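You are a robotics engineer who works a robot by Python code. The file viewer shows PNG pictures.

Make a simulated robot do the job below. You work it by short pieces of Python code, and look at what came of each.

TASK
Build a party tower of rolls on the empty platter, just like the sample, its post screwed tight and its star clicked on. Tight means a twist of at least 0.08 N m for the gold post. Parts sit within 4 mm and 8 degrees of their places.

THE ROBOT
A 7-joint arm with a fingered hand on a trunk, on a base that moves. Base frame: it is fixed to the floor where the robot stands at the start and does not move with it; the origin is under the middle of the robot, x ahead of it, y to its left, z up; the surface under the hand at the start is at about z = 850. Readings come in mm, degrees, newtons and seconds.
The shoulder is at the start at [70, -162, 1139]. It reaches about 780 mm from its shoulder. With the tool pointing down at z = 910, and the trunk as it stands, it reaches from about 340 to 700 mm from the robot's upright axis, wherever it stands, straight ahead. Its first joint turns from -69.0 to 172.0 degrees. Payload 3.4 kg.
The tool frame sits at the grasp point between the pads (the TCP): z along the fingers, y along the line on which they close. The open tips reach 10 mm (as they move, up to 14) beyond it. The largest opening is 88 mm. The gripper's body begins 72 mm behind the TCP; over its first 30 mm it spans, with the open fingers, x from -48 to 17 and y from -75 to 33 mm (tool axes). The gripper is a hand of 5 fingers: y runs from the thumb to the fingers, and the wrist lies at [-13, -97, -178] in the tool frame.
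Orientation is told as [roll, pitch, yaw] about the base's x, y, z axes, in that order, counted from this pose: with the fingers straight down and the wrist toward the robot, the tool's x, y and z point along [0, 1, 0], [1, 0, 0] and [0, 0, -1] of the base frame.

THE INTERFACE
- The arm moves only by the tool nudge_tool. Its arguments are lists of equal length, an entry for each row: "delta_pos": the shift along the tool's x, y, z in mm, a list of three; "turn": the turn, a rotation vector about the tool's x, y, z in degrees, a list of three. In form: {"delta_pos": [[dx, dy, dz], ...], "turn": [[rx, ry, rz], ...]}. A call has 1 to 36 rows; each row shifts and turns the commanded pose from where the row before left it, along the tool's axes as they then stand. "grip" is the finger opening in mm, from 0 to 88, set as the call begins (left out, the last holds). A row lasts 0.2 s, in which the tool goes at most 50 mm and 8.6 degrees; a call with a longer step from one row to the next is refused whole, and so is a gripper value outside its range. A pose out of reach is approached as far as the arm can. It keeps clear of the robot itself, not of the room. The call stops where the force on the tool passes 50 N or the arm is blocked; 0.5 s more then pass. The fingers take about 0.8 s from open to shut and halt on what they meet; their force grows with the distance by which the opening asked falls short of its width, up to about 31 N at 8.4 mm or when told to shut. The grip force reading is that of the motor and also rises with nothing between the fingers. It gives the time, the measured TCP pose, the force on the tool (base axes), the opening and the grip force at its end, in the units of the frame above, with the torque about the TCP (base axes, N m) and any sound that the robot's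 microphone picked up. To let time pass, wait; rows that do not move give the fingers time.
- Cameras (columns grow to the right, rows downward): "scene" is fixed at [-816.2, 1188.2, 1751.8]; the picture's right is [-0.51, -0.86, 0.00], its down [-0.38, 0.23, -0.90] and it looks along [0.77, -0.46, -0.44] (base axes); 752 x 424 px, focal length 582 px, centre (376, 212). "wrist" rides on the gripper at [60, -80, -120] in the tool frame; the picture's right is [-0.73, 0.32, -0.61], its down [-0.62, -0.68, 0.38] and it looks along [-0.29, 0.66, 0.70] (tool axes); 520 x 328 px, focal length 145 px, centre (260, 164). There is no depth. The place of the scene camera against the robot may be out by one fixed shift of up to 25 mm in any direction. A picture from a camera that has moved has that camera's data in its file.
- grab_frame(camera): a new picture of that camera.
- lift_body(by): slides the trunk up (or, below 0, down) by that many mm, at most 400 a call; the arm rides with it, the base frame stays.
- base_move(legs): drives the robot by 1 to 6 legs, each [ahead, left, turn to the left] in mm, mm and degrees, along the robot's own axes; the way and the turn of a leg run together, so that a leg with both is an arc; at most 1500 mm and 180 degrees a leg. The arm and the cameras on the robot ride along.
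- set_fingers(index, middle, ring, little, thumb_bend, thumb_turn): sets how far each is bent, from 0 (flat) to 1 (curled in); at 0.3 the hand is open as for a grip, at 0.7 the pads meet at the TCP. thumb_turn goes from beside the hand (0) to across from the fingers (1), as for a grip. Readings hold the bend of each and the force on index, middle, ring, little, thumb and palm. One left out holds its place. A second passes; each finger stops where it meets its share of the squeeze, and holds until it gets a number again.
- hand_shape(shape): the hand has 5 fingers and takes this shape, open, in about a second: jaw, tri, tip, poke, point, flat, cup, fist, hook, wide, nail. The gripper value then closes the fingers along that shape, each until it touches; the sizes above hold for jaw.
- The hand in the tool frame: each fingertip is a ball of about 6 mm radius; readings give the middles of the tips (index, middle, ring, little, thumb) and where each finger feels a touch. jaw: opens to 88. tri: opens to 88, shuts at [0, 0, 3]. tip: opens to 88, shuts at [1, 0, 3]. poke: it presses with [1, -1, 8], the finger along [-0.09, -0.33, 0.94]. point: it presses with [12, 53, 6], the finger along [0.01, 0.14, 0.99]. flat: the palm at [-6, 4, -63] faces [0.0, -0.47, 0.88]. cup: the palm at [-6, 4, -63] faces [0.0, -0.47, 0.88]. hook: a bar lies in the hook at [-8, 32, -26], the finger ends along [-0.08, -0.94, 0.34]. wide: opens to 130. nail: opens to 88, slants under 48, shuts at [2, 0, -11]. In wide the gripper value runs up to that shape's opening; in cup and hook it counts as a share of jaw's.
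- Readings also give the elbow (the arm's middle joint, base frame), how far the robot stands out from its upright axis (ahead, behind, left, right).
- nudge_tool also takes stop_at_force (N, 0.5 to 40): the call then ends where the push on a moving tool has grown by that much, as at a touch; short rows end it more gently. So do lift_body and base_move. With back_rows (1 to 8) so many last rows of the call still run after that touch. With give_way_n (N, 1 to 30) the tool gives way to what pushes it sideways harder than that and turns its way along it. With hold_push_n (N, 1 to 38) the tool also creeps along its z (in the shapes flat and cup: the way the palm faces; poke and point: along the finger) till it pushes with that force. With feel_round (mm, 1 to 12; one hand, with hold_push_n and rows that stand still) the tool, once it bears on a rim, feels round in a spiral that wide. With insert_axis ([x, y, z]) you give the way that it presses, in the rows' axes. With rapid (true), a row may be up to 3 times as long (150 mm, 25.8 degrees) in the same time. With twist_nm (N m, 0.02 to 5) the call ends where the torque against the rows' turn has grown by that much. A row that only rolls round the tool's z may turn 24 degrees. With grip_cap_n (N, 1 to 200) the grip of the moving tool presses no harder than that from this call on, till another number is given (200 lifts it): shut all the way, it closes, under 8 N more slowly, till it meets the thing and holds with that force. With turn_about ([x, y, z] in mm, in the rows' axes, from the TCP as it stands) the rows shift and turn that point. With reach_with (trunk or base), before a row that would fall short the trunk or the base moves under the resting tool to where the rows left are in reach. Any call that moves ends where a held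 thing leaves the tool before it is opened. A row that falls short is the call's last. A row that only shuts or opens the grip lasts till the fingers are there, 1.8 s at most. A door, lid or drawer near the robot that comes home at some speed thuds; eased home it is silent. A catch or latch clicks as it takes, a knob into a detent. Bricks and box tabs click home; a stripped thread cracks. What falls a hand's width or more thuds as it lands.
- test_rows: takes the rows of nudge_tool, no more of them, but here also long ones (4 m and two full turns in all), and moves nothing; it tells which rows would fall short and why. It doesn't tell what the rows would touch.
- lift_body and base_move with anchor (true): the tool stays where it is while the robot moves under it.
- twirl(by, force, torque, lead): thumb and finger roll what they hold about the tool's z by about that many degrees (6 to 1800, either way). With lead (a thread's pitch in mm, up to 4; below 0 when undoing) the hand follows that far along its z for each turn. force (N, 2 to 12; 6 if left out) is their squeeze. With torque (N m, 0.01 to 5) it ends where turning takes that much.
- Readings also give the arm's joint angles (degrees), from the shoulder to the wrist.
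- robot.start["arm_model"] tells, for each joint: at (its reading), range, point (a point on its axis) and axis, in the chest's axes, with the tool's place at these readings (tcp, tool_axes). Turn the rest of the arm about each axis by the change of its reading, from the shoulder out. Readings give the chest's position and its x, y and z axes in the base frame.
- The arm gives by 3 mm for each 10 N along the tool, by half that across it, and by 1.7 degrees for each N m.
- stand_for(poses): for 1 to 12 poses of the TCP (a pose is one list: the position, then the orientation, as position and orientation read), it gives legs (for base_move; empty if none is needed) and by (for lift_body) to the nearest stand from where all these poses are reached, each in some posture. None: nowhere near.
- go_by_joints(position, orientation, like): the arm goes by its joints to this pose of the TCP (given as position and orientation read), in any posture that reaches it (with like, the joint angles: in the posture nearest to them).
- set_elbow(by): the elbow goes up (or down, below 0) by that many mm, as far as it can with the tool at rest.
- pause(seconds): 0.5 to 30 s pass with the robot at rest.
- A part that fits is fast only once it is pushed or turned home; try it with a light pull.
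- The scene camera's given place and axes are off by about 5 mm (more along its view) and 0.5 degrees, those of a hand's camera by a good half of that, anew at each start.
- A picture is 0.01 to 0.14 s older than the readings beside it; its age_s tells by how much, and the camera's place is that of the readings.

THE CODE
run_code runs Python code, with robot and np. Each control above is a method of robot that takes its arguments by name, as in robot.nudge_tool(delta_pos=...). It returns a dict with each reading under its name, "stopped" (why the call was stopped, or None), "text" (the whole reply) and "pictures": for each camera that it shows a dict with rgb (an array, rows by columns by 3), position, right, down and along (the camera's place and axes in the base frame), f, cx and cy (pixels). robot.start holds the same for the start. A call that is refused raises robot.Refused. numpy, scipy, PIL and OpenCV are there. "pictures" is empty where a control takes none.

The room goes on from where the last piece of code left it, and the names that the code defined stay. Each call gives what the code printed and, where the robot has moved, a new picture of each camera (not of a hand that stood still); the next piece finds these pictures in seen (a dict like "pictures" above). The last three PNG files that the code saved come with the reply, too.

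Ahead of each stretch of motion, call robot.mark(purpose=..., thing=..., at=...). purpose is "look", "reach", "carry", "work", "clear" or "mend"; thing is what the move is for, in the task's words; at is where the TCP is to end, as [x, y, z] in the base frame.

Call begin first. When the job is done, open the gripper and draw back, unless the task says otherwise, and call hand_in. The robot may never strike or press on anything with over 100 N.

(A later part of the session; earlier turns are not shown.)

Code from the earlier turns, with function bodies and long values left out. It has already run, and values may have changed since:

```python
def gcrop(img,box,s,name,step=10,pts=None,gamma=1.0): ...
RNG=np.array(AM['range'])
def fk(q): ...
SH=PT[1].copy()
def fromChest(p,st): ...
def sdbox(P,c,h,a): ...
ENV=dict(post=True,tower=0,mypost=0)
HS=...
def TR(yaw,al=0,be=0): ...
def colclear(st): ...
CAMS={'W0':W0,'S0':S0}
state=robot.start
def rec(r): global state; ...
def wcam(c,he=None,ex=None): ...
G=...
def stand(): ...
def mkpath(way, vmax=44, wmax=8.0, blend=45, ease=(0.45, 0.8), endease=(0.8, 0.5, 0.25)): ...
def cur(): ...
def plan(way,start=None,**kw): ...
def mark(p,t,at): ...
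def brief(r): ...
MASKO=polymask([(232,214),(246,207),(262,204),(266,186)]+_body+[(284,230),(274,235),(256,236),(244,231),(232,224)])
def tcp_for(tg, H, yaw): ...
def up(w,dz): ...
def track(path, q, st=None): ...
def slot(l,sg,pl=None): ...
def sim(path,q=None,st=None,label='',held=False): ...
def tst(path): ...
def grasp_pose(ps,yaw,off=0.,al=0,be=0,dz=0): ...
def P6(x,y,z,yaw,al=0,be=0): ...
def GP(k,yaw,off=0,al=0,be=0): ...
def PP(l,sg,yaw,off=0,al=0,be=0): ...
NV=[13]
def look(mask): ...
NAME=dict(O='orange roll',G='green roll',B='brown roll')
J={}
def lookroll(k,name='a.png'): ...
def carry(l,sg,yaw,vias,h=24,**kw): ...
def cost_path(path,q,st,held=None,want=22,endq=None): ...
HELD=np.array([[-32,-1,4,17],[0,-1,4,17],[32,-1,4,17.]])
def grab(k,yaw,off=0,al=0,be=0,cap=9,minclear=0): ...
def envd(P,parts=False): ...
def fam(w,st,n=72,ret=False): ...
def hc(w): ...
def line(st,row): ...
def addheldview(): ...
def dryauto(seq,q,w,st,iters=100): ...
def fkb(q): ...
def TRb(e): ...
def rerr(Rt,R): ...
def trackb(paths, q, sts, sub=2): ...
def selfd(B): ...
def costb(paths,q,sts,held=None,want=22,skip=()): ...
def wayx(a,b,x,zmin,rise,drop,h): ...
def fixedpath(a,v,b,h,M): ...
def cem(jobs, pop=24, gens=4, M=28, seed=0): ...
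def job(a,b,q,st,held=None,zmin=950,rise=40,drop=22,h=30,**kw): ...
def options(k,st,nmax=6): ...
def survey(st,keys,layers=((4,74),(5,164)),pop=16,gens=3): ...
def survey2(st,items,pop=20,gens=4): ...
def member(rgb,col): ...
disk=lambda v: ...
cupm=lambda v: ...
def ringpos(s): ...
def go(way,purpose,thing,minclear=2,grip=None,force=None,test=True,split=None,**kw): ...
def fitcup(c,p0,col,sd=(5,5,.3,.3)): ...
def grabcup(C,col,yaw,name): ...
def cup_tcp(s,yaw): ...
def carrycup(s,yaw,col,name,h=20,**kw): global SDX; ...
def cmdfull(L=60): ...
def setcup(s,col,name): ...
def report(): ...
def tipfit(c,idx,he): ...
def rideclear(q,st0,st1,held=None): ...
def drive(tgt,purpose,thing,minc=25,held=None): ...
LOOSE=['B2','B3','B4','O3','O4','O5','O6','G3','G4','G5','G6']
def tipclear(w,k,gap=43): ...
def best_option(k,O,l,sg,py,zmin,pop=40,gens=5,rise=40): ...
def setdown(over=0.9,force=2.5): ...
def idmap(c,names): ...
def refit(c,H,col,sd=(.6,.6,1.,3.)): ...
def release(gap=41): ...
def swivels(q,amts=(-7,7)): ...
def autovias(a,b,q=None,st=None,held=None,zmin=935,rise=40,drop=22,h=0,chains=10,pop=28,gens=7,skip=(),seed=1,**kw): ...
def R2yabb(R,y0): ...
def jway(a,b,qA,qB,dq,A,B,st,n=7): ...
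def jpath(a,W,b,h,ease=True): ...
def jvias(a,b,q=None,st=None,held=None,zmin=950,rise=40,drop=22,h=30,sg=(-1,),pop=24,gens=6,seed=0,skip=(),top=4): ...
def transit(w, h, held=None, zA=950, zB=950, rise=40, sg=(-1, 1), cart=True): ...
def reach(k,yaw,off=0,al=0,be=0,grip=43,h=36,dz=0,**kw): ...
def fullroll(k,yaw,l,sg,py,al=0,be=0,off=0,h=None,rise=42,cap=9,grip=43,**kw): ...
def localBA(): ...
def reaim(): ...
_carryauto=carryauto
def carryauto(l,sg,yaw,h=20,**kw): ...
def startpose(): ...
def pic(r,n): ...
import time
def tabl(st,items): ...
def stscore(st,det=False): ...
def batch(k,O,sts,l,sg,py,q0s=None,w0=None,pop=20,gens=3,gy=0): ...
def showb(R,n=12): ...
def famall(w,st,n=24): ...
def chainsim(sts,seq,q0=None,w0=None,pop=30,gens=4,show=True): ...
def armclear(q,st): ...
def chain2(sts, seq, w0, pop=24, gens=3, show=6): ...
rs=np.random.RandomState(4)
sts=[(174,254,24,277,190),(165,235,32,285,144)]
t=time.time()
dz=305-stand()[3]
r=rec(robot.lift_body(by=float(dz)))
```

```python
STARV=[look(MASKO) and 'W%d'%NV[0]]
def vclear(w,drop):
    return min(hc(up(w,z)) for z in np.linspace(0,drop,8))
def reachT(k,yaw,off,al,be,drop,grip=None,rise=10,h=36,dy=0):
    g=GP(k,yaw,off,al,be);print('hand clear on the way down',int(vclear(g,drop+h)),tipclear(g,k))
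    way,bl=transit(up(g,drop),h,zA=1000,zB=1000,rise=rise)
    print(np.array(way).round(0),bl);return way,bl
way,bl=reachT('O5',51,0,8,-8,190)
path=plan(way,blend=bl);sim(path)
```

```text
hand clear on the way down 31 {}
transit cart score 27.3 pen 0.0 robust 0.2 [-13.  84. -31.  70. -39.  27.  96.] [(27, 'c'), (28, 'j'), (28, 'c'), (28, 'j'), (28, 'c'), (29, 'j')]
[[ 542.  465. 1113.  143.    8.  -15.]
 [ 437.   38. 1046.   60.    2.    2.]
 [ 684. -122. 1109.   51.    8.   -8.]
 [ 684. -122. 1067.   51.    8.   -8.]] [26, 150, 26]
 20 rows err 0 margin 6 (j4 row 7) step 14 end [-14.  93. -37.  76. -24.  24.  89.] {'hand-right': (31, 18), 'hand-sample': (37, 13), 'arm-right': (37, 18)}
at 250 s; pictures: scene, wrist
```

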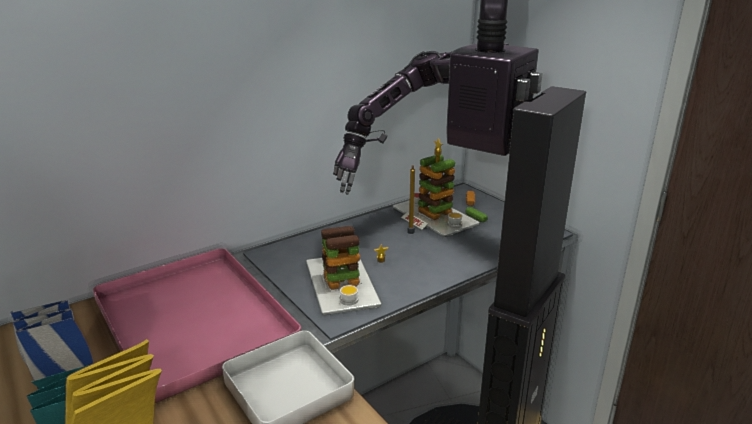

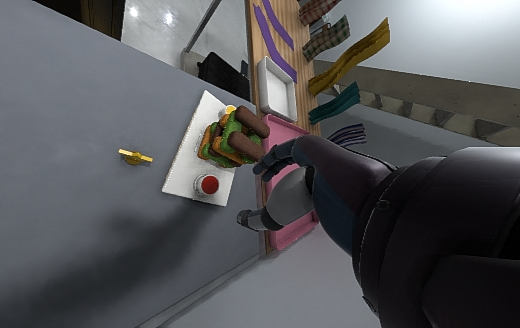

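```python
def reachT(k,yaw,off,al,be,drop,grip=None,rise=10,h=36):
    g=GP(k,yaw,off,al,be);print('hand clear on the way down',int(vclear(g,drop+h)),tipclear(g,k))
    way,bl=transit(up(g,drop+h),h,zA=1000,zB=1000,rise=rise)
    print(np.array(way).round(0),bl)
    r=go(way,'reach',NAME[k[0]],grip=grip,vmax=40,blend=bl)
    if r['stopped']: raise RuntimeError(r['stopped'])
    return g
def sinkT(k,g,h=36):
    st=stand();d=cur()[2]-(g[2]+h);q=np.array(state['joint angles'])
    cl,w1=rideclear(q,st,(*st[:3],st[3]-d));print('sink %.0f'%d,cl,w1.round(0))
    if cl and min(cl.values())<8: raise RuntimeError('too close')
    mark('reach',NAME[k[0]],w1[:3]);r=rec(robot.lift_body(by=float(-d)));brief(r)
    return lookroll(k)
g=reachT('O5',51,0,8,-8,190)
print(cur(),state['joint angles'],stand())
```

```text
hand clear on the way down 31 {}
transit cart score 23.1 pen 0.0 robust 0.5 [  96.   93. -140.   76.  140.  -27.  -80.] [(23, 'c'), (23, 'c'), (23, 'c'), (24, 'j'), (24, 'j'), (29, 'j')]
[[ 542.  465. 1113.  143.    8.  -15.]
 [ 624.   79. 1212.   96.    5.   -2.]
 [ 684. -122. 1125.   51.    8.   -8.]
 [ 684. -122. 1103.   51.    8.   -8.]] [26, 150, 26]
 19 rows err 0 margin 19 (j3 row 18) step 7 end [  95.   99. -127.   80.  122.  -35.  -66.] {'hand-right': (31, 17), 'arm-right': (34, 17)}
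clock: 254.3 | stopped: None | position: [684.1, -124.4, 1103.3] | orientation: [-8.3, 7.9, 49.7] | contact_force: [-0.9, -0.1, -0.7] | finger_gap: 43.7 | gripper_force: 0.0 | finger forces: [0.1, 0.0, 0.1, 0.1, 0.0, 0.0]
  joints differ [82.9, 98.2, -116.7, 81.8, 123.7, -33.2, -66.3]
[ 684.1        -124.4        1103.3          50.84868323    7.98254976   -8.22068086] [82.9, 98.2, -116.7, 81.8, 123.7, -33.2, -66.3] (161.5, 238.6, np.float64(25.06846793841635), 306.79999999999995)
at 254 s; pictures: scene, wrist
```

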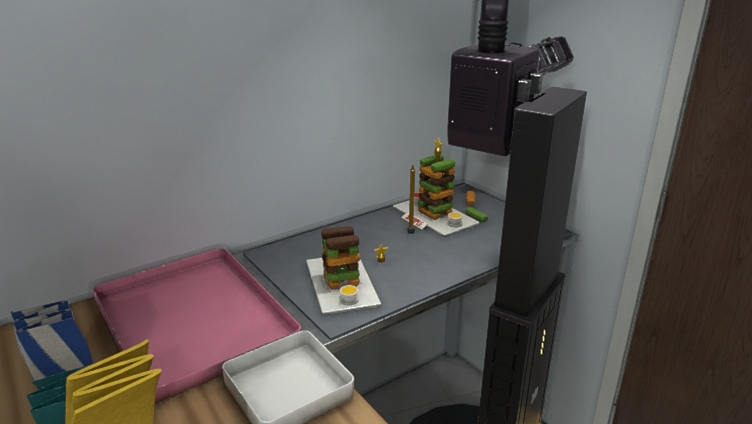

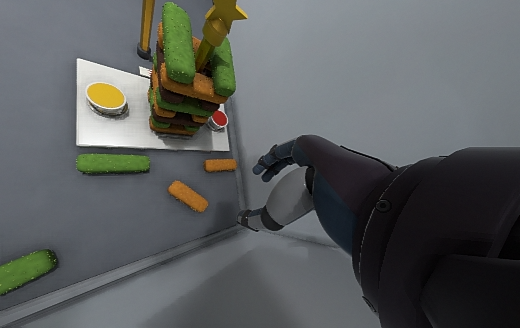

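```python
look(MASKO);SAMPV=['W%d'%NV[0]]
gcrop(CAMS[SAMPV[0]]['rgb'],(130,0,290,140),6,'b.png')
ok=sinkT('O5',g);print(ok,cur(),stand())
```

```text
sink 191 {'right': 30} [ 684. -124.  915.   51.    8.   -8.]
clock: 257.4 | stopped: None | position: [684.5, -124.0, 913.3] | orientation: [-8.3, 7.9, 49.7] | contact_force: [-0.6, 0.8, 0.2] | finger_gap: 43.7 | gripper_force: 0.0 | finger forces: [0.0, 0.0, 0.1, 0.1, 0.1, 0.0]
O5 seen [ 681.3 -123.1  873.1  -38.9] (0.06, [0.76]) shift [-1.6  1.   0.   0.4]
True [ 684.33716576 -123.74072687  913.29817633   50.9058117     7.96202428   -8.15205962] (161.5, 238.4, np.float64(25.06846793841635), 117.60000000000014)
at 257 s; pictures: scene, wrist, b.png, a.png
```

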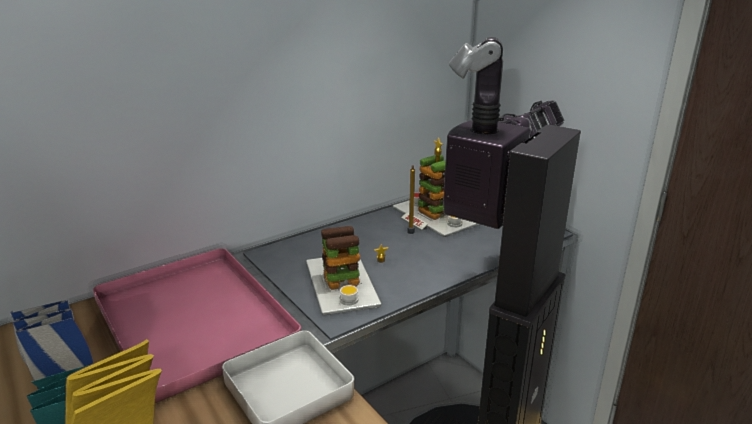

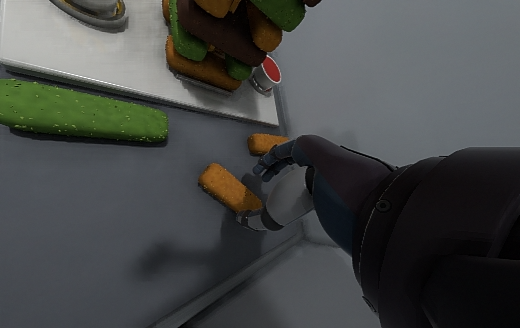

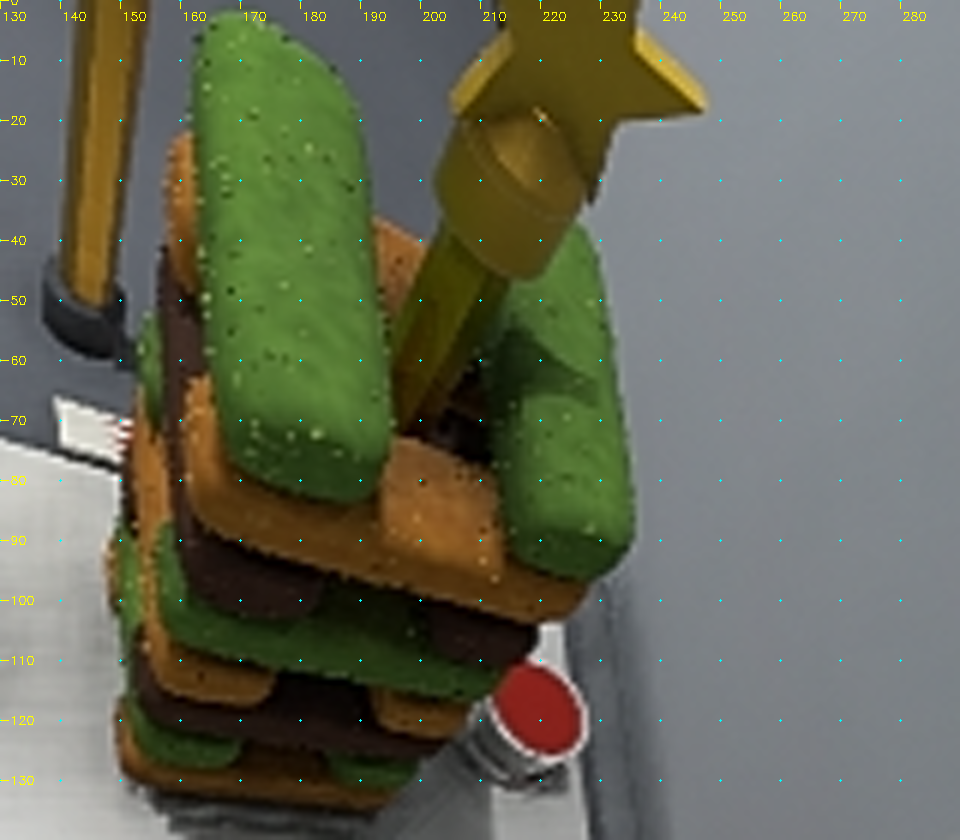

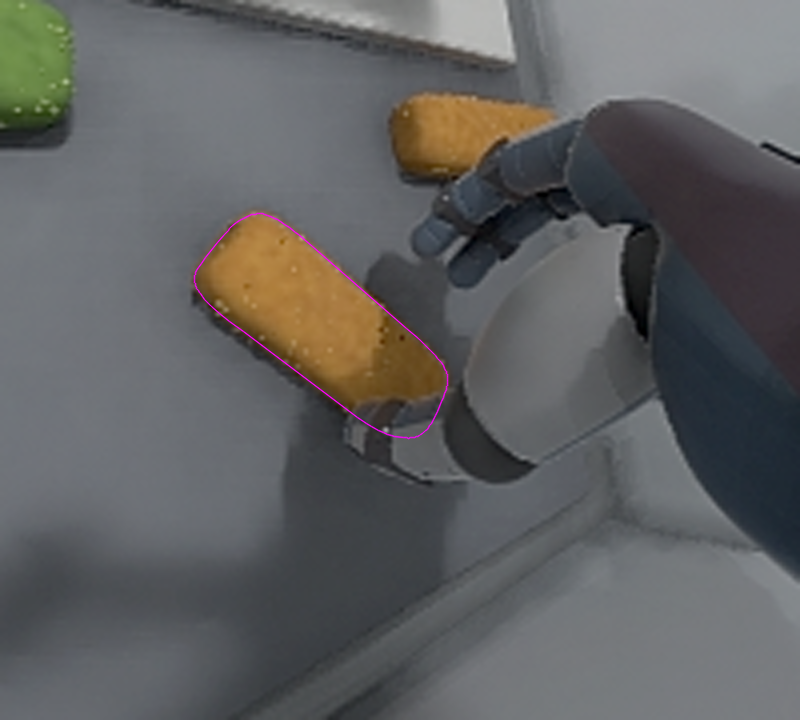

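```python
VO5='W%d'%NV[0]
grab('O5',51,0,8,-8,cap=9);LOOSE.remove('O5');print(cur(),state['joint angles'])
def liftT(thing,top=308):
    st=stand();d=top-st[3];q=np.array(state['joint angles'])
    cl,w1=rideclear(q,st,(*st[:3],top),HELD);print('lift %.0f'%d,cl,w1.round(0))
    if cl and min(cl.values())<8: raise RuntimeError('too close')
    mark('carry',thing,w1[:3]);r=rec(robot.lift_body(by=float(d)));brief(r)
liftT('orange roll')
import dis
dis.dis(_carryauto)
```

```text
5 rows err 0 margin 18 (j3 row 4) step 4 end [  85.   93. -129.   77.  139.  -26.  -79.] {'hand-right': (30, 0), 'arm-right': (34, 0)}
clock: 259.4 | stopped: None | position: [682.6, -121.5, 877.3] | orientation: [-8.3, 7.9, 49.8] | contact_force: [0.0, -0.2, -0.3] | finger_gap: 43.7 | gripper_force: 0.2 | finger forces: [0.1, 0.1, 0.0, 0.0, 0.1, 0.0]
clock: 261.0 | stopped: None | position: [682.6, -121.4, 877.2] | orientation: [-8.3, 7.9, 49.7] | contact_force: [0.6, 0.1, -0.1] | finger_gap: 25.7 | gripper_force: 8.3 | finger forces: [4.4, 4.4, 0.0, 0.0, 8.5, 0.0]
in hand [-0.6 -1.5  4.5] yaw off -0.0 [-0.5  0.9  0.3  0. ] (0.11, 0.54)
[ 682.66467028 -120.34151621  877.22970194   50.8758425     7.99134563   -8.14819408] [84.4, 93.2, -128.0, 77.7, 138.3, -26.1, -78.1]
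lift 190 {'right': 32} [ 682. -122. 1068.   51.    8.   -8.]
clock: 263.6 | stopped: None | position: [682.5, -122.0, 1066.1] | orientation: [-8.3, 7.9, 49.7] | contact_force: [-0.5, -0.5, -0.8] | finger_gap: 25.4 | gripper_force: 9.1 | finger forces: [4.5, 4.4, 0.0, 0.0, 8.7, 0.1]
  --           MAKE_CELL                8 (way)

  26           RESUME                   0

  27           LOAD_GLOBAL              1 (tcp_for + NULL)
               LOAD_GLOBAL              3 (slot + NULL)
               LOAD_FAST_LOAD_FAST      1 (l, sg)
               CALL                     2
               LOAD_GLOBAL              4 (J)
               LOAD_CONST               1 ('H')
               BINARY_SUBSCR
               LOAD_FAST                2 (yaw)
               CALL                     3
               STORE_FAST               5 (w)
               LOAD_GLOBAL              7 (transit + NULL)
               LOAD_GLOBAL              9 (up + NULL)
               LOAD_FAST_LOAD_FAST     83 (w, h)
               CALL                     2
               LOAD_FAST                3 (h)
               BUILD_TUPLE              2
               LOAD_GLOBAL             10 (HELD)
               LOAD_GLOBAL             12 (ENV)
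               LOAD_CONST               2 ('tower')
               BINARY_SUBSCR
               LOAD_CONST               3 (44)
               BINARY_OP                0 (+)
               LOAD_CONST               4 (('held', 'zB'))
               BUILD_CONST_KEY_MAP      2
               LOAD_FAST                4 (kw)
               DICT_MERGE               1
               CALL_FUNCTION_EX         1
               UNPACK_SEQUENCE          2
               STORE_DEREF              8 (way)
               STORE_FAST               6 (bl)
               LOAD_DEREF               8 (way)
               LOAD_CONST               5 (-1)
               BINARY_SUBSCR
               LOAD_CONST               6 (3)
               BINARY_SUBSCR
               STORE_FAST               2 (yaw)

  28           LOAD_GLOBAL             15 (carry + NULL)
               LOAD_FAST_LOAD_FAST      1 (l, sg)
               LOAD_FAST                2 (yaw)
               LOAD_FAST                8 (way)
               BUILD_TUPLE              1
               LOAD_CONST               7 (<code object <lambda> at 0x7fb289766170, file "<string>", line 28>)
               MAKE_FUNCTION
               SET_FUNCTION_ATTRIBUTE   8 (closure)
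               LOAD_FAST                3 (h)
               LOAD_CONST               8 (40)
               LOAD_FAST                6 (bl)
               LOAD_CONST               9 (('h', 'vmax', 'blend'))
               CALL_KW                  7
               STORE_FAST               7 (ok)

  29           LOAD_FAST                7 (ok)
               TO_BOOL
               POP_JUMP_IF_FALSE       10 (to L1)
               LOAD_GLOBAL             17 (addheldview + NULL)
               CALL                     0
               POP_TOP

  30   L1:     LOAD_FAST                7 (ok)
               RETURN_VALUE

Disassembly of <code object <lambda> at 0x7fb289766170, file "<string>", line 28>:
  --           COPY_FREE_VARS           1

  28           RESUME                   0
               LOAD_DEREF               1 (way)
               LOAD_CONST               0 (None)
               LOAD_CONST               1 (-1)
               BINARY_SLICE
               RETURN_VALUE
at 264 s; pictures: scene, wrist, c.png
```

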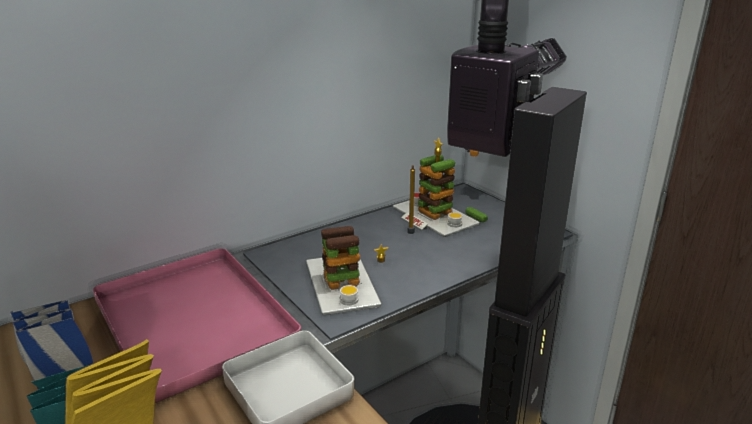

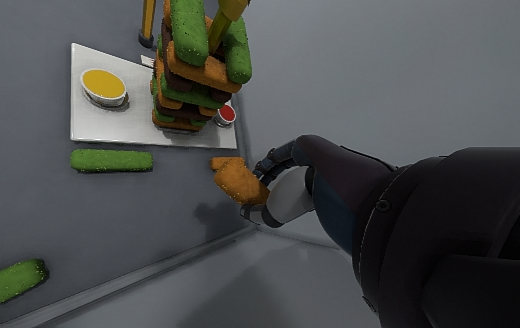

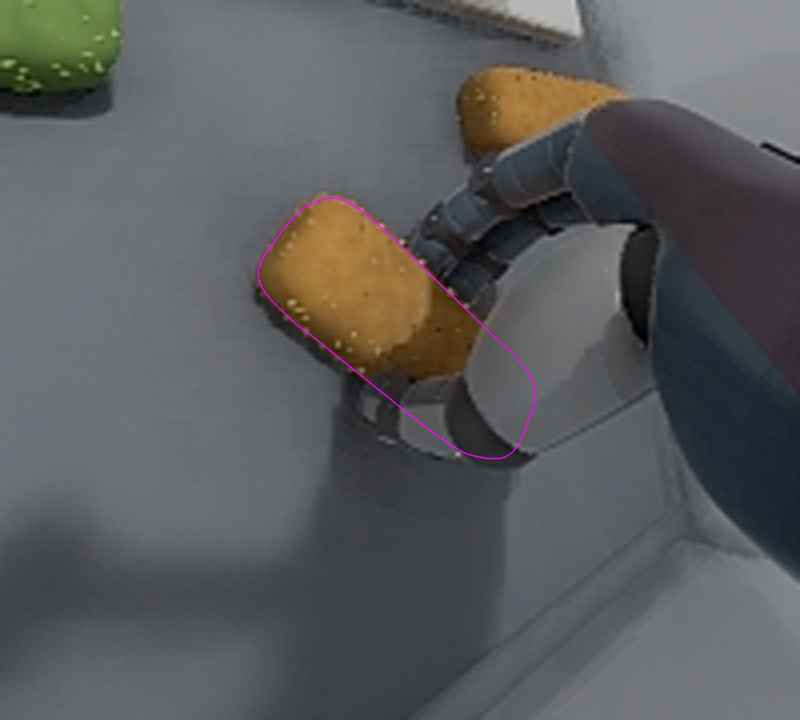

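```python
print(slot(6,-1).round(1),slot(6,1).round(1),ENV)
w=tcp_for(slot(6,-1),J['H'],74)
way,bl=transit(up(w,18),18,held=HELD,zB=ENV['tower']+44,zA=1000,rise=10)
print(np.array(way).round(0),bl);path=plan(way,vmax=40,blend=bl);o=sim(path,held=True)
```

```text
[ 423.5  518.2 1035.1  -16. ] [ 439.6  574.1 1035.1  -16. ] {'post': True, 'tower': np.float64(1022.542798077242), 'mypost': 0}
jvias IndexError('too many indices for array: array is 1-dimensional, but 2 were indexed')
transit cart score 24.7 pen 0.8 robust 1.0 [  68.    1. -113.  101.   31.  -67.   68.] [(25, 'c'), (28, 'j'), (28, 'j'), (30, 'c'), (32, 'c')]
[[ 682. -122. 1118.   51.    8.   -8.]
 [ 466.  -12.  969.   59.   26.   -5.]
 [ 423.  521. 1079.   74.    8.   -8.]
 [ 423.  521. 1057.   74.    8.   -8.]] [26, 150, 26]
 24 rows err 0 margin 0 (j3 row 8) step 20 end [  70.    1. -112.  104.   34.  -69.   69.] {'hand-right': (32, 0), 'hand-sample': (37, 6), 'arm-right': (35, 0)}
at 264 s; pictures: scene, wrist
```

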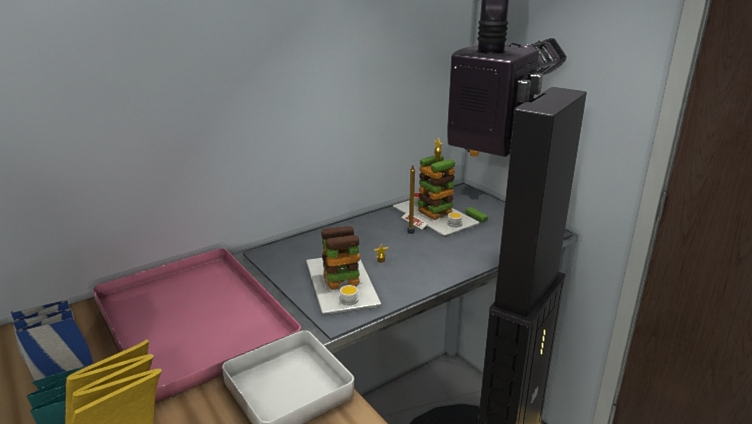

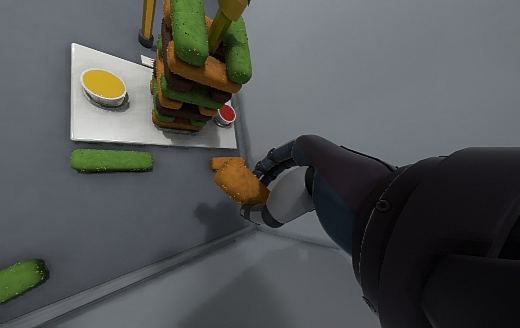

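```python
def trial(ways,bl,h,held=None):
    q=np.array(state['joint angles']);st=stand();out=[]
    for way in ways:
        path=plan(way+[up(way[-1],-h)],vmax=40,blend=list(bl)+[0] if isinstance(bl,(list,tuple)) else bl)
        out.append(path)
    return out
dis.dis(costb) if False else None
c0=cur();wt=up(w,18)
for v in [P6(480,-30,1066,58,8,-8),P6(470,-20,1060,58,18,-6),P6(470,-20,1050,58,24,-5),P6(490,-30,1066,70,20,-5),P6(480,-20,1066,80,15,0),P6(610,60,1215,70,10,0)]:
    way=[v,up(wt,24),wt] if v[2]<1200 else [P6(670,-90,1190,55,8,-5),v,P6(480,380,1150,74,8,-6),up(wt,24),wt]
    bl=[150,26] if v[2]<1200 else [80,150,150,26]
    path=plan(way,vmax=40,blend=bl);print(v);sim(path,held=True);print(tst(path))
```

```text
[ 480.  -30. 1066.   58.    8.   -8.]
 22 rows err 23 margin 0 (j4 row 13) step 33 end [  65.    3. -106.  104.   31.  -73.   63.] {'arm-right': (34, 5)}
would fall short: row 10, 11, 12, 13, 14, 15, 16 (row 10: joint 3, 4 at its end (1 is at the shoulder); short by 20.0 mm and 1.0 degrees; another posture of the arm reaches the last pose; with reach_w
[ 470.  -20. 1060.   58.   18.   -6.]
 22 rows err 16 margin 0 (j4 row 9) step 20 end [  69.    2. -110.  104.   33.  -70.   67.] {'arm-right': (35, 5)}
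would fall short: row 10, 11, 12, 13, 14 (row 10: joint 4 at its end (1 is at the shoulder); short by 27.0 mm and 1.0 degrees; another posture of the arm reaches the last pose; with reach_with the rob
[ 470.  -20. 1050.   58.   24.   -5.]
 22 rows err 8 margin 0 (j4 row 9) step 18 end [  70.    2. -111.  104.   33.  -70.   68.] {'arm-right': (37, 5)}
would fall short: row 11, 12 (row 11: joint 4 at its end (1 is at the shoulder); short by 40.0 mm and 2.0 degrees; another posture of the arm reaches the last pose; with reach_with the robot looks for
[ 490.  -30. 1066.   70.   20.   -5.]
 22 rows err 7 margin 0 (j4 row 9) step 15 end [  67.    2. -109.  104.   32.  -71.   66.] {'arm-right': (37, 4)}
would fall short: row 11, 12, 13 (row 11: joint 4 at its end (1 is at the shoulder); short by 35.0 mm and 1.0 degrees; another posture of the arm reaches the last pose; with reach_with the robot looks
[ 480.  -20. 1066.   80.   15.    0.]
 22 rows err 2 margin 0 (j4 row 11) step 18 end [  65.    3. -107.  104.   31.  -72.   63.] {'hand-right': (39, 0), 'arm-right': (37, 4)}
would fall short: row 12 (row 12: joint 4 at its end (1 is at the shoulder); short by 20.0 mm and 1.0 degrees; another posture of the arm reaches the last pose; with reach_with the robot looks for a p
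[ 610.   60. 1215.   70.   10.    0.]
 23 rows err 0 margin 1 (j4 row 13) step 12 end [  62.    4. -103.  104.   30.  -75.   59.] {'hand-right': (35, 0), 'arm-right': (38, 0)}
every row is in reach
at 264 s; pictures: scene, wrist
```

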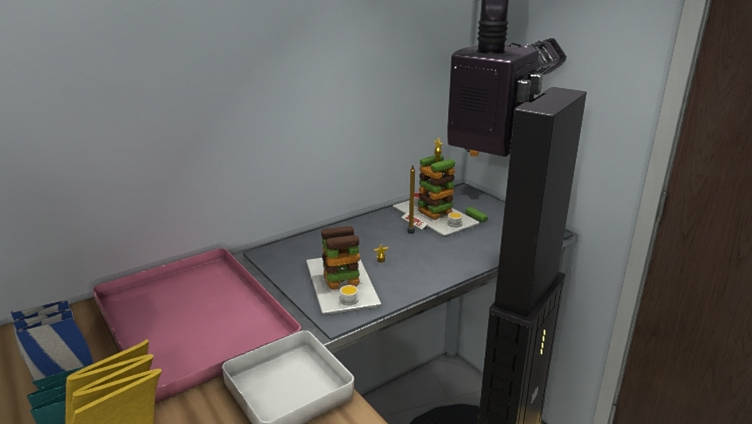

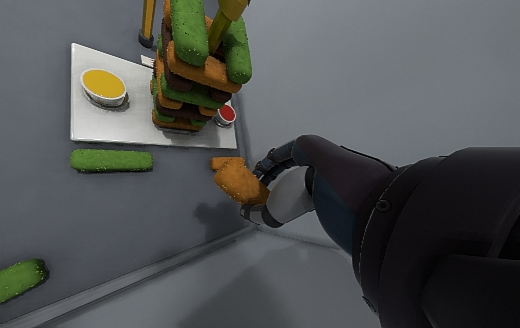

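```python
def pathcost(path,q,st,held=None,want=35,hend=0,verbose=False,skip=('tower',)):
    path=np.array(path);T=track(path,q,st);Q=T[:,:7]
    m=np.minimum(Q-RNG[:,0],RNG[:,1]-Q).min(1)
    S_=HS if held is None else np.r_[HS,held]
    P=np.concatenate([S_[:,:3]@TR(*w[3:]).T+w[:3] for w in path]);rad=np.tile(S_[:,3],len(path))
    D=envd(P,True);cl={k:(v-rad).reshape(len(path),-1).min(1) for k,v in D.items()}
    pen=0
    for k,v in cl.items():
        lim=np.full(len(path),float(want));lim=np.minimum(lim,max(v[0],0)+6*np.arange(len(path)));lim=np.minimum(lim,max(v[-1],0)+6*np.arange(len(path))[::-1])
        pen+=np.maximum(0,lim-v).sum()*.5
    ac=np.array([armclear(x,st) for x in Q]);pen+=np.maximum(0,28-ac).sum()*.5
    pen+=np.maximum(0,10-m).sum()*.25+max(0,16-m[-1])*1.0+T[:,7].sum()*2+np.maximum(0,np.abs(np.diff(Q,axis=0)).max(1)-20).sum()*.3
    L=np.linalg.norm(np.diff(path[:,:3],axis=0),axis=1).sum()/40+np.abs(np.diff(path[:,3:],axis=0)).sum()/25
    if verbose: print('len %.1f pen %.1f'%(L,pen),'min margin %.0f'%m.min(),Q[-1].round(0),{k:int(v.min()) for k,v in cl.items() if v.min()<60},'arm',int(ac.min()))
    return L+pen
def tune(vias,tail,bl,sd,held=None,n=24,gens=6,h=0,seed=0,head=()):
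    rs=np.random.RandomState(seed);q=np.array(state['joint angles']);st=stand();s0=cur();mu=np.array(vias,float);sd=np.array(sd,float)*np.ones_like(mu);pool=[]
    def f(V,verbose=False):
        path=list(mkpath([s0]+list(head)+list(V)+list(tail),vmax=40,blend=bl))+([up(tail[-1],-h)] if h else [])
        return pathcost(path,q,st,held,verbose=verbose)
    pool=[(f(mu),mu)]
    for g_ in range(gens):
        for i in range(n):
            V=mu+sd*rs.randn(*mu.shape);pool.append((f(V),V))
        pool.sort(key=lambda a:a[0]);E=np.array([a[1] for a in pool[:6]]);mu=E.mean(0);sd=.6*sd+.5*E.std(0)
    f(pool[0][1],True);return list(head)+list(pool[0][1])+list(tail)
t=time.time()
pp=mkpath([cur(),P6(670,-90,1190,55,8,-5),wt],vmax=40,blend=[80]);print(np.array(pp).round(0)[:3],len(pp))
way=tune([P6(665,-60,1215,60,8,-5),P6(560,300,1200,74,10,0)],[up(wt,26),wt],[120,150,26],[30,40,20,12,8,8],held=HELD,h=18,n=16,gens=5)
print(np.array(way).round(0),time.time()-t)
```

```text
[[ 681. -118. 1083.   51.    8.   -8.]
 [ 678. -110. 1113.   52.    8.   -7.]
 [ 673.  -97. 1150.   54.    8.   -6.]] 22
len 24.8 pen 4.4 min margin 13 [  72.   -1. -117.  101.   33.  -65.   73.] {'back': 49, 'right': 33, 'sstar': 46, 'tower': -8} arm 37
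[[ 756.  -21. 1221.   77.   -6.    3.]
 [ 583.  278. 1204.   64.   10.   12.]
 [ 423.  521. 1083.   74.    8.   -8.]
 [ 423.  521. 1057.   74.    8.   -8.]] 18.297070503234863
at 264 s; pictures: none, as the robot has not moved
```

```python
def carryway(l,sg,yaw,way,bl,h):
    ok=carry(l,sg,yaw,lambda *a:way[:-1],h=h,vmax=40,blend=bl)
    if ok: addheldview();reaim()
    return ok
ok=carryway(6,-1,74,way,[120,150,26],18);print(ok,cur(),state['joint angles'])
```

```text
24 rows err 0 margin 12 (j6 row 21) step 13 end [  74.   -0. -116.  104.   35.  -67.   73.] {'hand-right': (32, 0), 'arm-right': (36, 0)}
clock: 269.5 | stopped: None | position: [422.9, 519.2, 1058.1] | orientation: [-7.9, 8.2, 72.8] | contact_force: [-0.6, 0.8, -0.1] | finger_gap: 24.5 | gripper_force: 8.9 | finger forces: [4.4, 3.6, 0.1, 0.0, 8.1, 0.0]
in-hand change [ 0.1 -0.7 -0.4  0.8] (0.11, 0.53)
view offset [1.53 0.71 0.03 0.07 0.06 0.13] (0.16, [18, 55, 20], [64, 19, 29, 79, 26, 125])
to go [ -1.2   0.6 -18.9  -0.3  -0.2  -0.5]
OL0a -1.7 0.1 |1.7| 1.9; OL0b 0.6 0.2 |0.6| 1.2; GL1a -0.4 0.6 |0.8| 0.5; GL1b 1.9 -0.2 |1.9| -1.0; BL2a 1.4 2.1 |2.5| 0.2; BL2b 1.0 1.5 |1.9| 0.2; OL3a -1.6 -1.2 |2.0| 2.0; OL3b -1.5 -0.8 |1.7| 0.2; GL4a -0.6 -0.7 |1.0| -0.0; GL4b 0.3 -0.3 |0.4| 0.1; BL5b -0.1 0.5 |0.5| 0.1; BL5a -0.7 -0.7 |1.0| 0.9; 
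view offset [ 0.99  0.88  0.02 -0.03  0.01  0.  ] (0.14, [18, 55, 20], [64, 19, 29, 78, 26, 125])
to go [ -0.7   0.5 -18.9  -0.2  -0.2  -0.4]
True [ 423.8139115   520.50883915 1058.18040526   73.91017992    8.21971606   -7.79305559] [72.4, 1.2, -114.0, 104.4, 34.3, -67.6, 71.0]
at 270 s; pictures: scene, wrist, a.png
```

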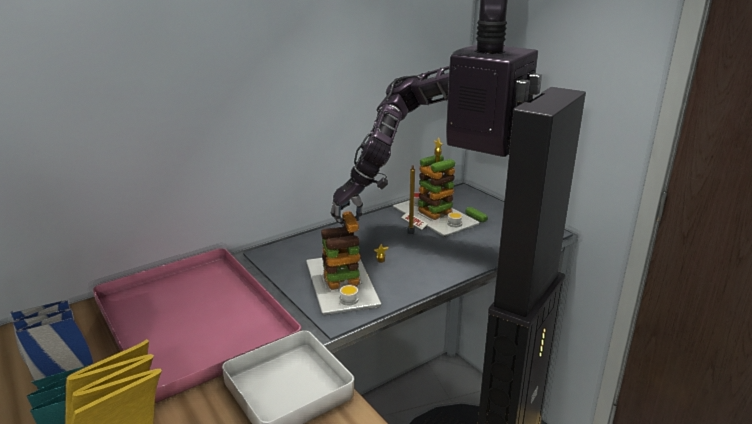

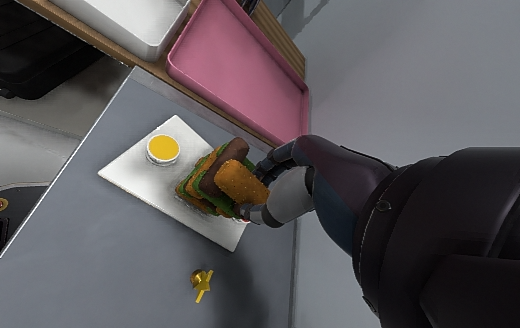

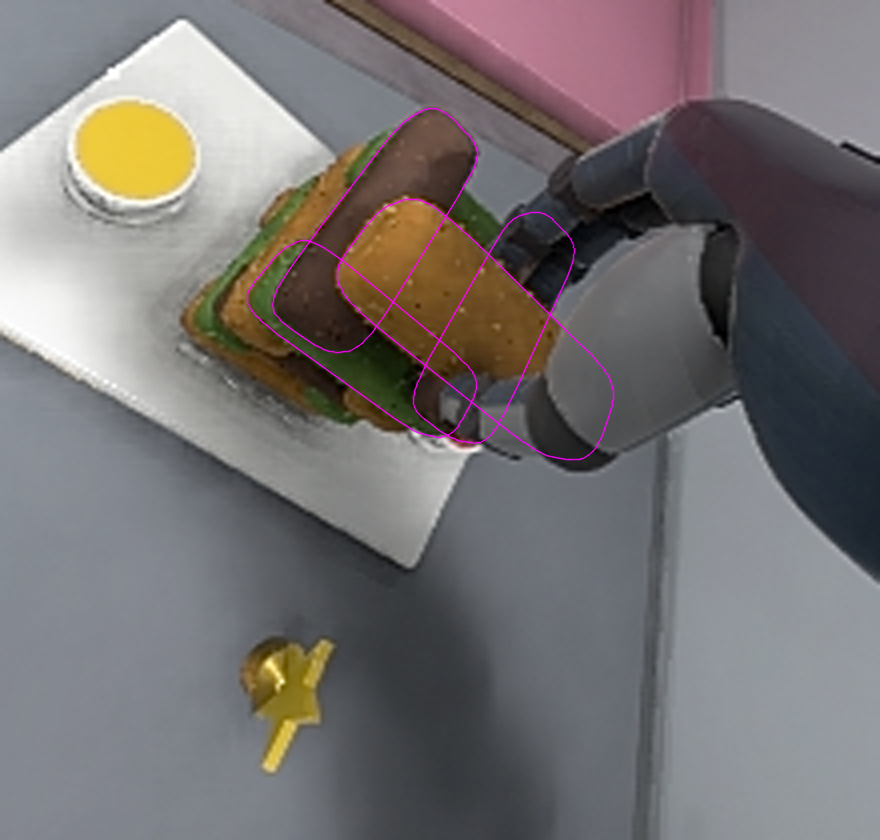

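```python
STARV=['W%d'%NV[0]]
ok=setdown();print(ok,J['e'])
if ok: release(40);print(state['fingertips'],state.get('touch'))
```

```text
5 rows err 0 margin 13 (j6 row 0) step 0 end [  70.    1. -116.  102.   32.  -66.   71.] {'hand-tower': (24, 4)}
clock: 270.8 | stopped: None | position: [422.8, 521.1, 1039.6] | orientation: [-8.4, 7.8, 72.7] | contact_force: [-0.4, -0.4, 1.1] | finger_gap: 24.5 | gripper_force: 9.0 | finger forces: [4.4, 3.7, 0.0, 0.0, 8.5, 0.1]
view offset [ 0.33 -0.03 -0.26 -0.05 -0.01  0.05] (0.13, [21, 55, 20], [72, 19, 27, 84, 129])
at set-down: error xyz, yaw, pitch [ 0.3  0.6 -0.1  0.2  1.1] (0.11, 0.49) dz tcp 162.1
True [ 0.28806507  0.63714448 -0.10053027  0.15943225  1.07898621]
clock: 272.1 | stopped: None | position: [422.8, 521.1, 1039.7] | orientation: [-8.4, 7.8, 72.7] | contact_force: [0.2, 1.1, -0.2] | finger_gap: 39.3 | gripper_force: 0.1 | finger forces: [0.1, 0.0, 0.1, 0.0, 0.0, 0.0]
view offset [ 0.35  0.09 -0.24 -0.01 -0.    0.03] (0.14, [18, 55, 20], [73, 16, 26, 70, 8, 125])
released: error [-0.1 -0.1] yaw 0.3 (0.1, 0.53)
[[7.9, 25.7, 4.0], [-7.3, 26.5, 4.5], [-20.6, -4.2, -47.8], [-31.0, -7.1, -53.4], [0.1, -27.2, 1.8]] None
at 272 s; pictures: scene, wrist, b.png
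```

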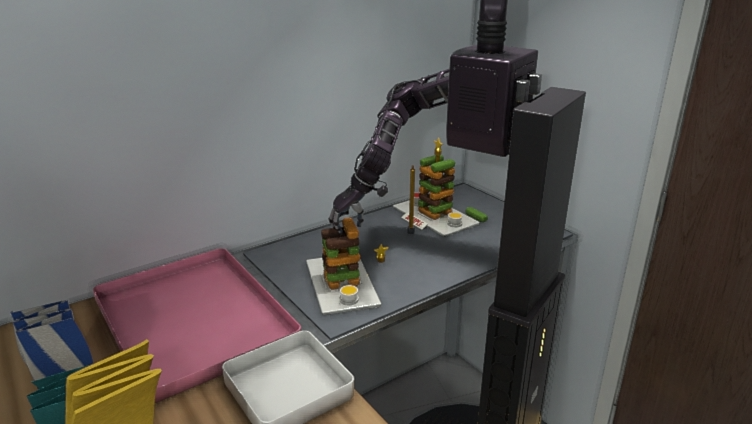

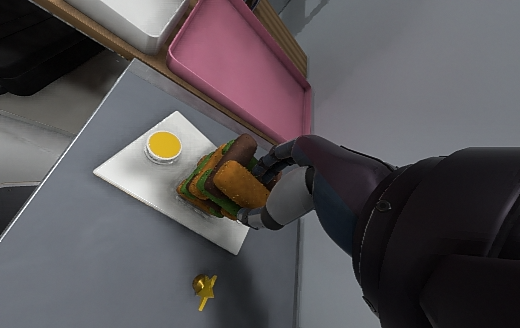

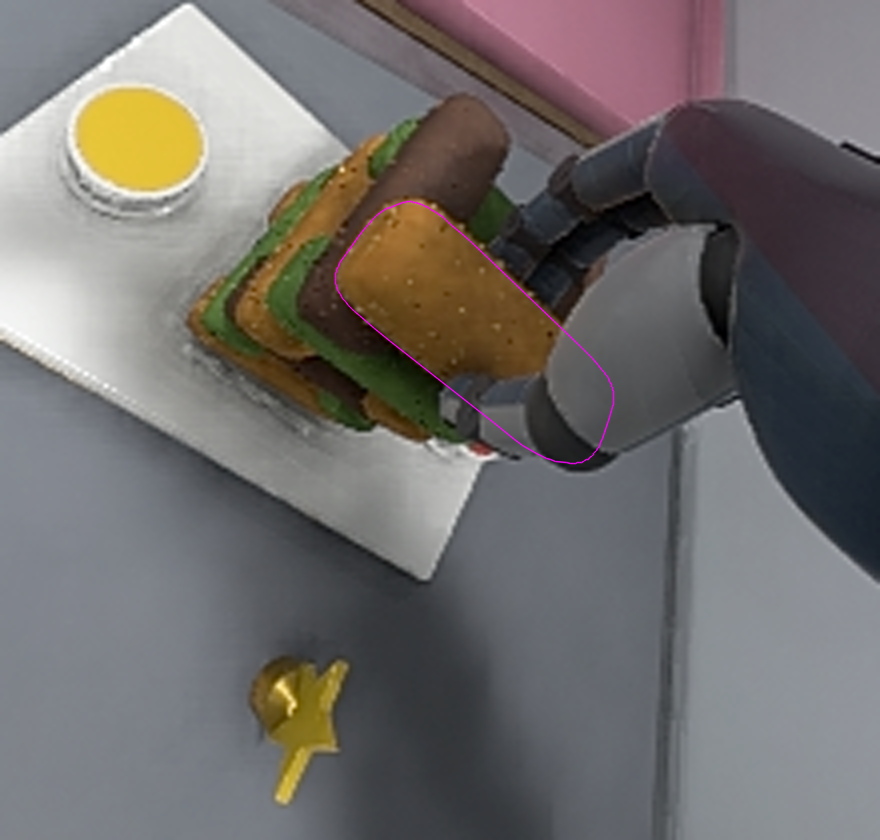

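```python
STARV.append('W%d'%NV[0])
print(G['spl'],G['pd'],G['T'])
def fingerclear(w,gap=39.3,det=False):
    h=gap/2+6.2;s=np.linspace(0,1,5)[:,None];T=[]
    for x in(7.7,-8):
        T.append(np.array([x,h,3.6,6])*(1-s)+np.array([x,h+10,-2.1,6.7])*s);T.append(np.array([x,h+10,-2.1,6.7])*(1-s)+np.array([x,h+15,-20,7])*s)
    T.append(np.array([0,-h-1,2.5,6.5])*(1-s)+np.array([0,-h-9,-10,8])*s)
    T=np.concatenate(T);P=T[:,:3]@TR(*w[3:]).T+w[:3];sp=G['spl']
    return round((sdbox(P,np.array([sp[0],sp[1],866.4]),np.array([G['pd'][0]/2 if G['pd'][0]>200 else G['pd'][0],G['pd'][1]/2 if G['pd'][0]>200 else G['pd'][1],5.7]),sp[2])-T[:,3]).min(),1),round((P[:,2]-T[:,3]).min()-860.7,1)
def shifted(w,dy,dz):
    w=w.copy();w[:2]+=dy*np.array([np.cos(np.radians(w[3])),np.sin(np.radians(w[3]))]);w[2]+=dz;return w
for k,O in(('O4',[(94,8,-12),(94,5,-14),(94,3,-16),(94,0,-18)]),('G5',[(92,0,0),(92,-6,0),(92,-9,0)])):
    for o in O:
        g=GP(k,o[0],0,o[1],o[2]);print(k,o,[((dy,dz),fingerclear(shifted(g,dy,dz))) for dy,dz in((0,0),(-1.5,0),(-1.5,1.5),(-2,2.5))],int(fam(g,(*stand()[:3],118))),int(fam(PP(6,1,74,0,o[1],o[2]),stand())))
c=wcam(CAMS[VO5],G['he']) if False else None
```

```text
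[647.52166332  63.75757431   4.8672306 ] [138.91171913  79.16735251  10.46022248] [647.01006871  63.50463018 872.24279808   4.89179724  25.06197137  28.94487062  29.24856733]
O4 (94, 8, -12) [((0, 0), (np.float64(-3.0), np.float64(1.3))), ((-1.5, 0), (np.float64(-1.5), np.float64(1.3))), ((-1.5, 1.5), (np.float64(-1.3), np.float64(2.8))), ((-2, 2.5), (np.float64(-0.5), np.float64(3.8)))] 22 15
O4 (94, 5, -14) [((0, 0), (np.float64(-2.6), np.float64(2.5))), ((-1.5, 0), (np.float64(-1.2), np.float64(2.5))), ((-1.5, 1.5), (np.float64(-0.6), np.float64(4.0))), ((-2, 2.5), (np.float64(0.4), np.float64(5.0)))] 20 14
O4 (94, 3, -16) [((0, 0), (np.float64(-2.0), np.float64(3.1))), ((-1.5, 0), (np.float64(-0.7), np.float64(3.1))), ((-1.5, 1.5), (np.float64(0.1), np.float64(4.6))), ((-2, 2.5), (np.float64(1.1), np.float64(5.6)))] 20 14
O4 (94, 0, -18) [((0, 0), (np.float64(-0.8), np.float64(4.2))), ((-1.5, 0), (np.float64(0.3), np.float64(4.2))), ((-1.5, 1.5), (np.float64(1.3), np.float64(5.7))), ((-2, 2.5), (np.float64(2.4), np.float64(6.7)))] 17 13
G5 (92, 0, 0) [((0, 0), (np.float64(-3.4), np.float64(6.6))), ((-1.5, 0), (np.float64(-2.7), np.float64(6.6))), ((-1.5, 1.5), (np.float64(-1.4), np.float64(8.1))), ((-2, 2.5), (np.float64(-0.3), np.float64(9.1)))] 15 26
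G5 (92, -6, 0) [((0, 0), (np.float64(-0.7), np.float64(4.5))), ((-1.5, 0), (np.float64(0.1), np.float64(4.5))), ((-1.5, 1.5), (np.float64(1.5), np.float64(6.0))), ((-2, 2.5), (np.float64(2.5), np.float64(7.0)))] 6 28
G5 (92, -9, 0) [((0, 0), (np.float64(0.6), np.float64(3.2))), ((-1.5, 0), (np.float64(1.5), np.float64(3.2))), ((-1.5, 1.5), (np.float64(2.7), np.float64(4.7))), ((-2, 2.5), (np.float64(3.8), np.float64(5.7)))] 0 29
at 272 s; pictures: none, as the robot has not moved
```

```python
for al in(0,3):
    for be in(-6,-10,-14):
        g=shifted(GP('O4',94,0,al,be),-1.5,2.5);print(al,be,fingerclear(g),int(hc(g)),[int(fam(g,(*stand()[:3],z))) for z in(140,118,90,60)],int(fam(PP(6,1,74,0,al,be),stand())),[int(fam(shifted(GP('O4',94,-12,al,be),-1.5,2.5),(*stand()[:3],z))) for z in(140,118,90,60)])
```

```text
0 -6 (np.float64(3.6), np.float64(8.3)) 28 [-99, -99, 0, 4] 22 [-99, 2, 6, 7]
0 -10 (np.float64(3.1), np.float64(7.8)) 33 [-99, 5, 9, 10] 19 [7, 11, 12, 13]
0 -14 (np.float64(2.6), np.float64(7.3)) 37 [9, 13, 14, 14] 17 [14, 16, 16, 16]
3 -6 (np.float64(1.8), np.float64(6.9)) 28 [-99, -99, 7, 9] 21 [5, 10, 11, 12]
3 -10 (np.float64(1.4), np.float64(6.4)) 32 [8, 12, 13, 14] 18 [14, 16, 16, 15]
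3 -14 (np.float64(1.0), np.float64(5.9)) 37 [16, 17, 18, 18] 15 [18, 20, 20, 20]
at 272 s; pictures: none, as the robot has not moved
```

```python
_gp0=grasp_pose;GSH=[0,0]
def grasp_pose(ps,yaw,off=0.0,al=0,be=0,dz=0): return shifted(_gp0(ps,yaw,off,al,be,dz),*GSH)
_go0=go;GFORCE=[None]
def go(*a,**k):
    if GFORCE[0] and k.get('force') is None: k['force']=GFORCE[0]
    return _go0(*a,**k)
GSH[:]=[-1.5,2.5]
g=GP('O4',94,-6,1.5,-14);print(g,fingerclear(g),vclear(g,230))
tgt=up(g,226);c0=cur()
way=tune([P6(560,300,1190,74,8,0),P6(745,20,1215,88,0,-5)],[tgt],[26,150,120],[30,40,20,10,8,8],h=36,n=16,gens=5,head=[up(c0,45)])
print(np.array(way).round(0));path=plan(way,vmax=40,blend=[26,150,120]);sim(path);print(tst(path))
```

```text
[758.0823116  -47.80264041 879.27968747  93.74908522   1.5        -14.        ] (np.float64(1.7), np.float64(6.6)) 43.52956917531006
len 24.3 pen 4.8 min margin 12 [  54.   70.  -87.   42.  150.  -63. -127.] {'back': 31, 'right': 49, 'sample': 56, 'tower': 18} arm 58
[[ 423.  522. 1084.   74.    8.   -8.]
 [ 639.  385. 1239.   60.   21.   10.]
 [ 747.   85. 1141.   84.   -3.    2.]
 [ 758.  -48. 1105.   94.    2.  -14.]]
 22 rows err 0 margin 11 (j6 row 1) step 15 end [  59.   76.  -88.   50.  145.  -63. -121.] {'hand-back': (31, 17), 'hand-tower': (18, 0)}
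every row is in reach
at 272 s; pictures: scene, wrist
```

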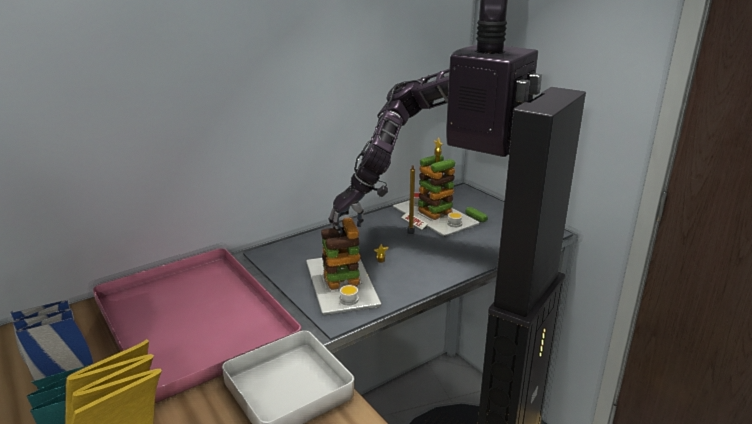

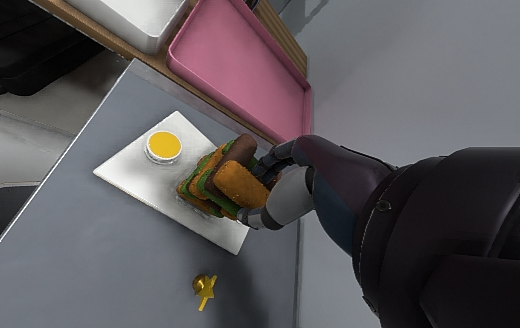

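```python
WANT=[46]
_pc0=pathcost
def pathcost(path,q,st,held=None,**k): return _pc0(path,q,st,held,want=WANT[0],**k)
way=tune([P6(600,340,1200,70,12,5),P6(728,70,1175,86,0,-3)],[tgt],[26,150,120],[20,30,15,8,6,6],h=36,n=16,gens=5,head=[up(c0,45)])
print(np.array(way).round(0));path=plan(way,vmax=40,blend=[26,150,120]);sim(path);print(tst(path))
```

```text
len 24.0 pen 7.1 min margin 12 [  54.   70.  -88.   42.  150.  -63. -127.] {'back': 43, 'right': 49, 'sample': 56, 'sstar': 52, 'tower': 18} arm 58
[[ 423.  522. 1084.   74.    8.   -8.]
 [ 651.  400. 1220.   59.   19.   11.]
 [ 724.  117. 1155.   90.   -3.    1.]
 [ 758.  -48. 1105.   94.    2.  -14.]]
 22 rows err 0 margin 11 (j6 row 1) step 15 end [  60.   76.  -88.   50.  146.  -63. -121.] {'hand-tower': (18, 0)}
every row is in reach
at 272 s; pictures: scene, wrist
```

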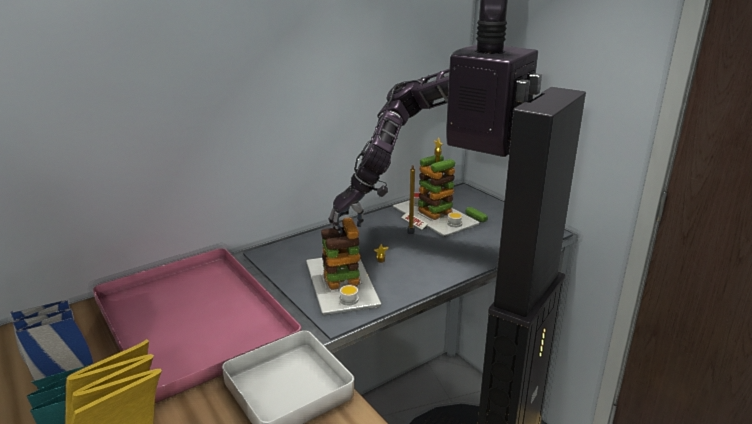

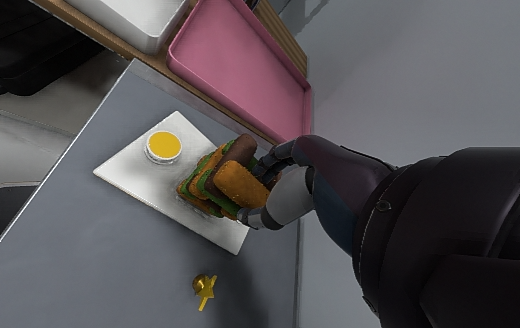

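```python
r=go(way,'reach','orange roll',vmax=40,blend=[26,150,120])
assert not r['stopped']
look(MASKO);SAMPV.append('W%d'%NV[0])
ok=sinkT('O4',g);VO4='W%d'%NV[0];print(ok,cur(),stand(),state['joint angles'])
g=grasp_pose(J['ps'],94,-6,1.5,-14);print(g,fingerclear(g))
```

```text
22 rows err 0 margin 11 (j6 row 1) step 15 end [  60.   76.  -88.   50.  146.  -63. -121.] {'hand-tower': (18, 0)}
clock: 277.7 | stopped: None | position: [753.6, -49.1, 1106.2] | orientation: [-13.9, 1.5, 93.4] | contact_force: [-0.4, 1.2, -0.6] | finger_gap: 39.3 | gripper_force: 0.1 | finger forces: [0.0, 0.1, 0.0, 0.1, 0.0, 0.0]
sink 190 {'back': 47, 'right': 48, 'sample': 52, 'cupsample2': 66} [754. -50. 917.  94.   2. -14.]
clock: 280.6 | stopped: None | position: [753.8, -49.5, 916.0] | orientation: [-13.9, 1.5, 93.4] | contact_force: [-0.2, -0.1, 0.7] | finger_gap: 39.3 | gripper_force: 0.0 | finger forces: [0.0, 0.0, 0.0, 0.0, 0.0, 0.0]
O4 seen [761.7 -48.1 873.1   5.7] (0.08, [0.7]) shift [-3.2 -1.   0.   1.9]
True [753.62994143 -48.80351204 916.23101736  93.74376097   1.5430046  -13.88900121] (161.4, 240.2, np.float64(25.06846793841635), 117.0) [58.0, 77.4, -86.3, 53.9, 144.0, -61.3, -119.8]
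[754.86937434 -49.00291462 879.27968747  95.67179016   1.5        -14.        ] (np.float64(2.5), np.float64(6.6))
at 281 s; pictures: scene, wrist, a.png
```

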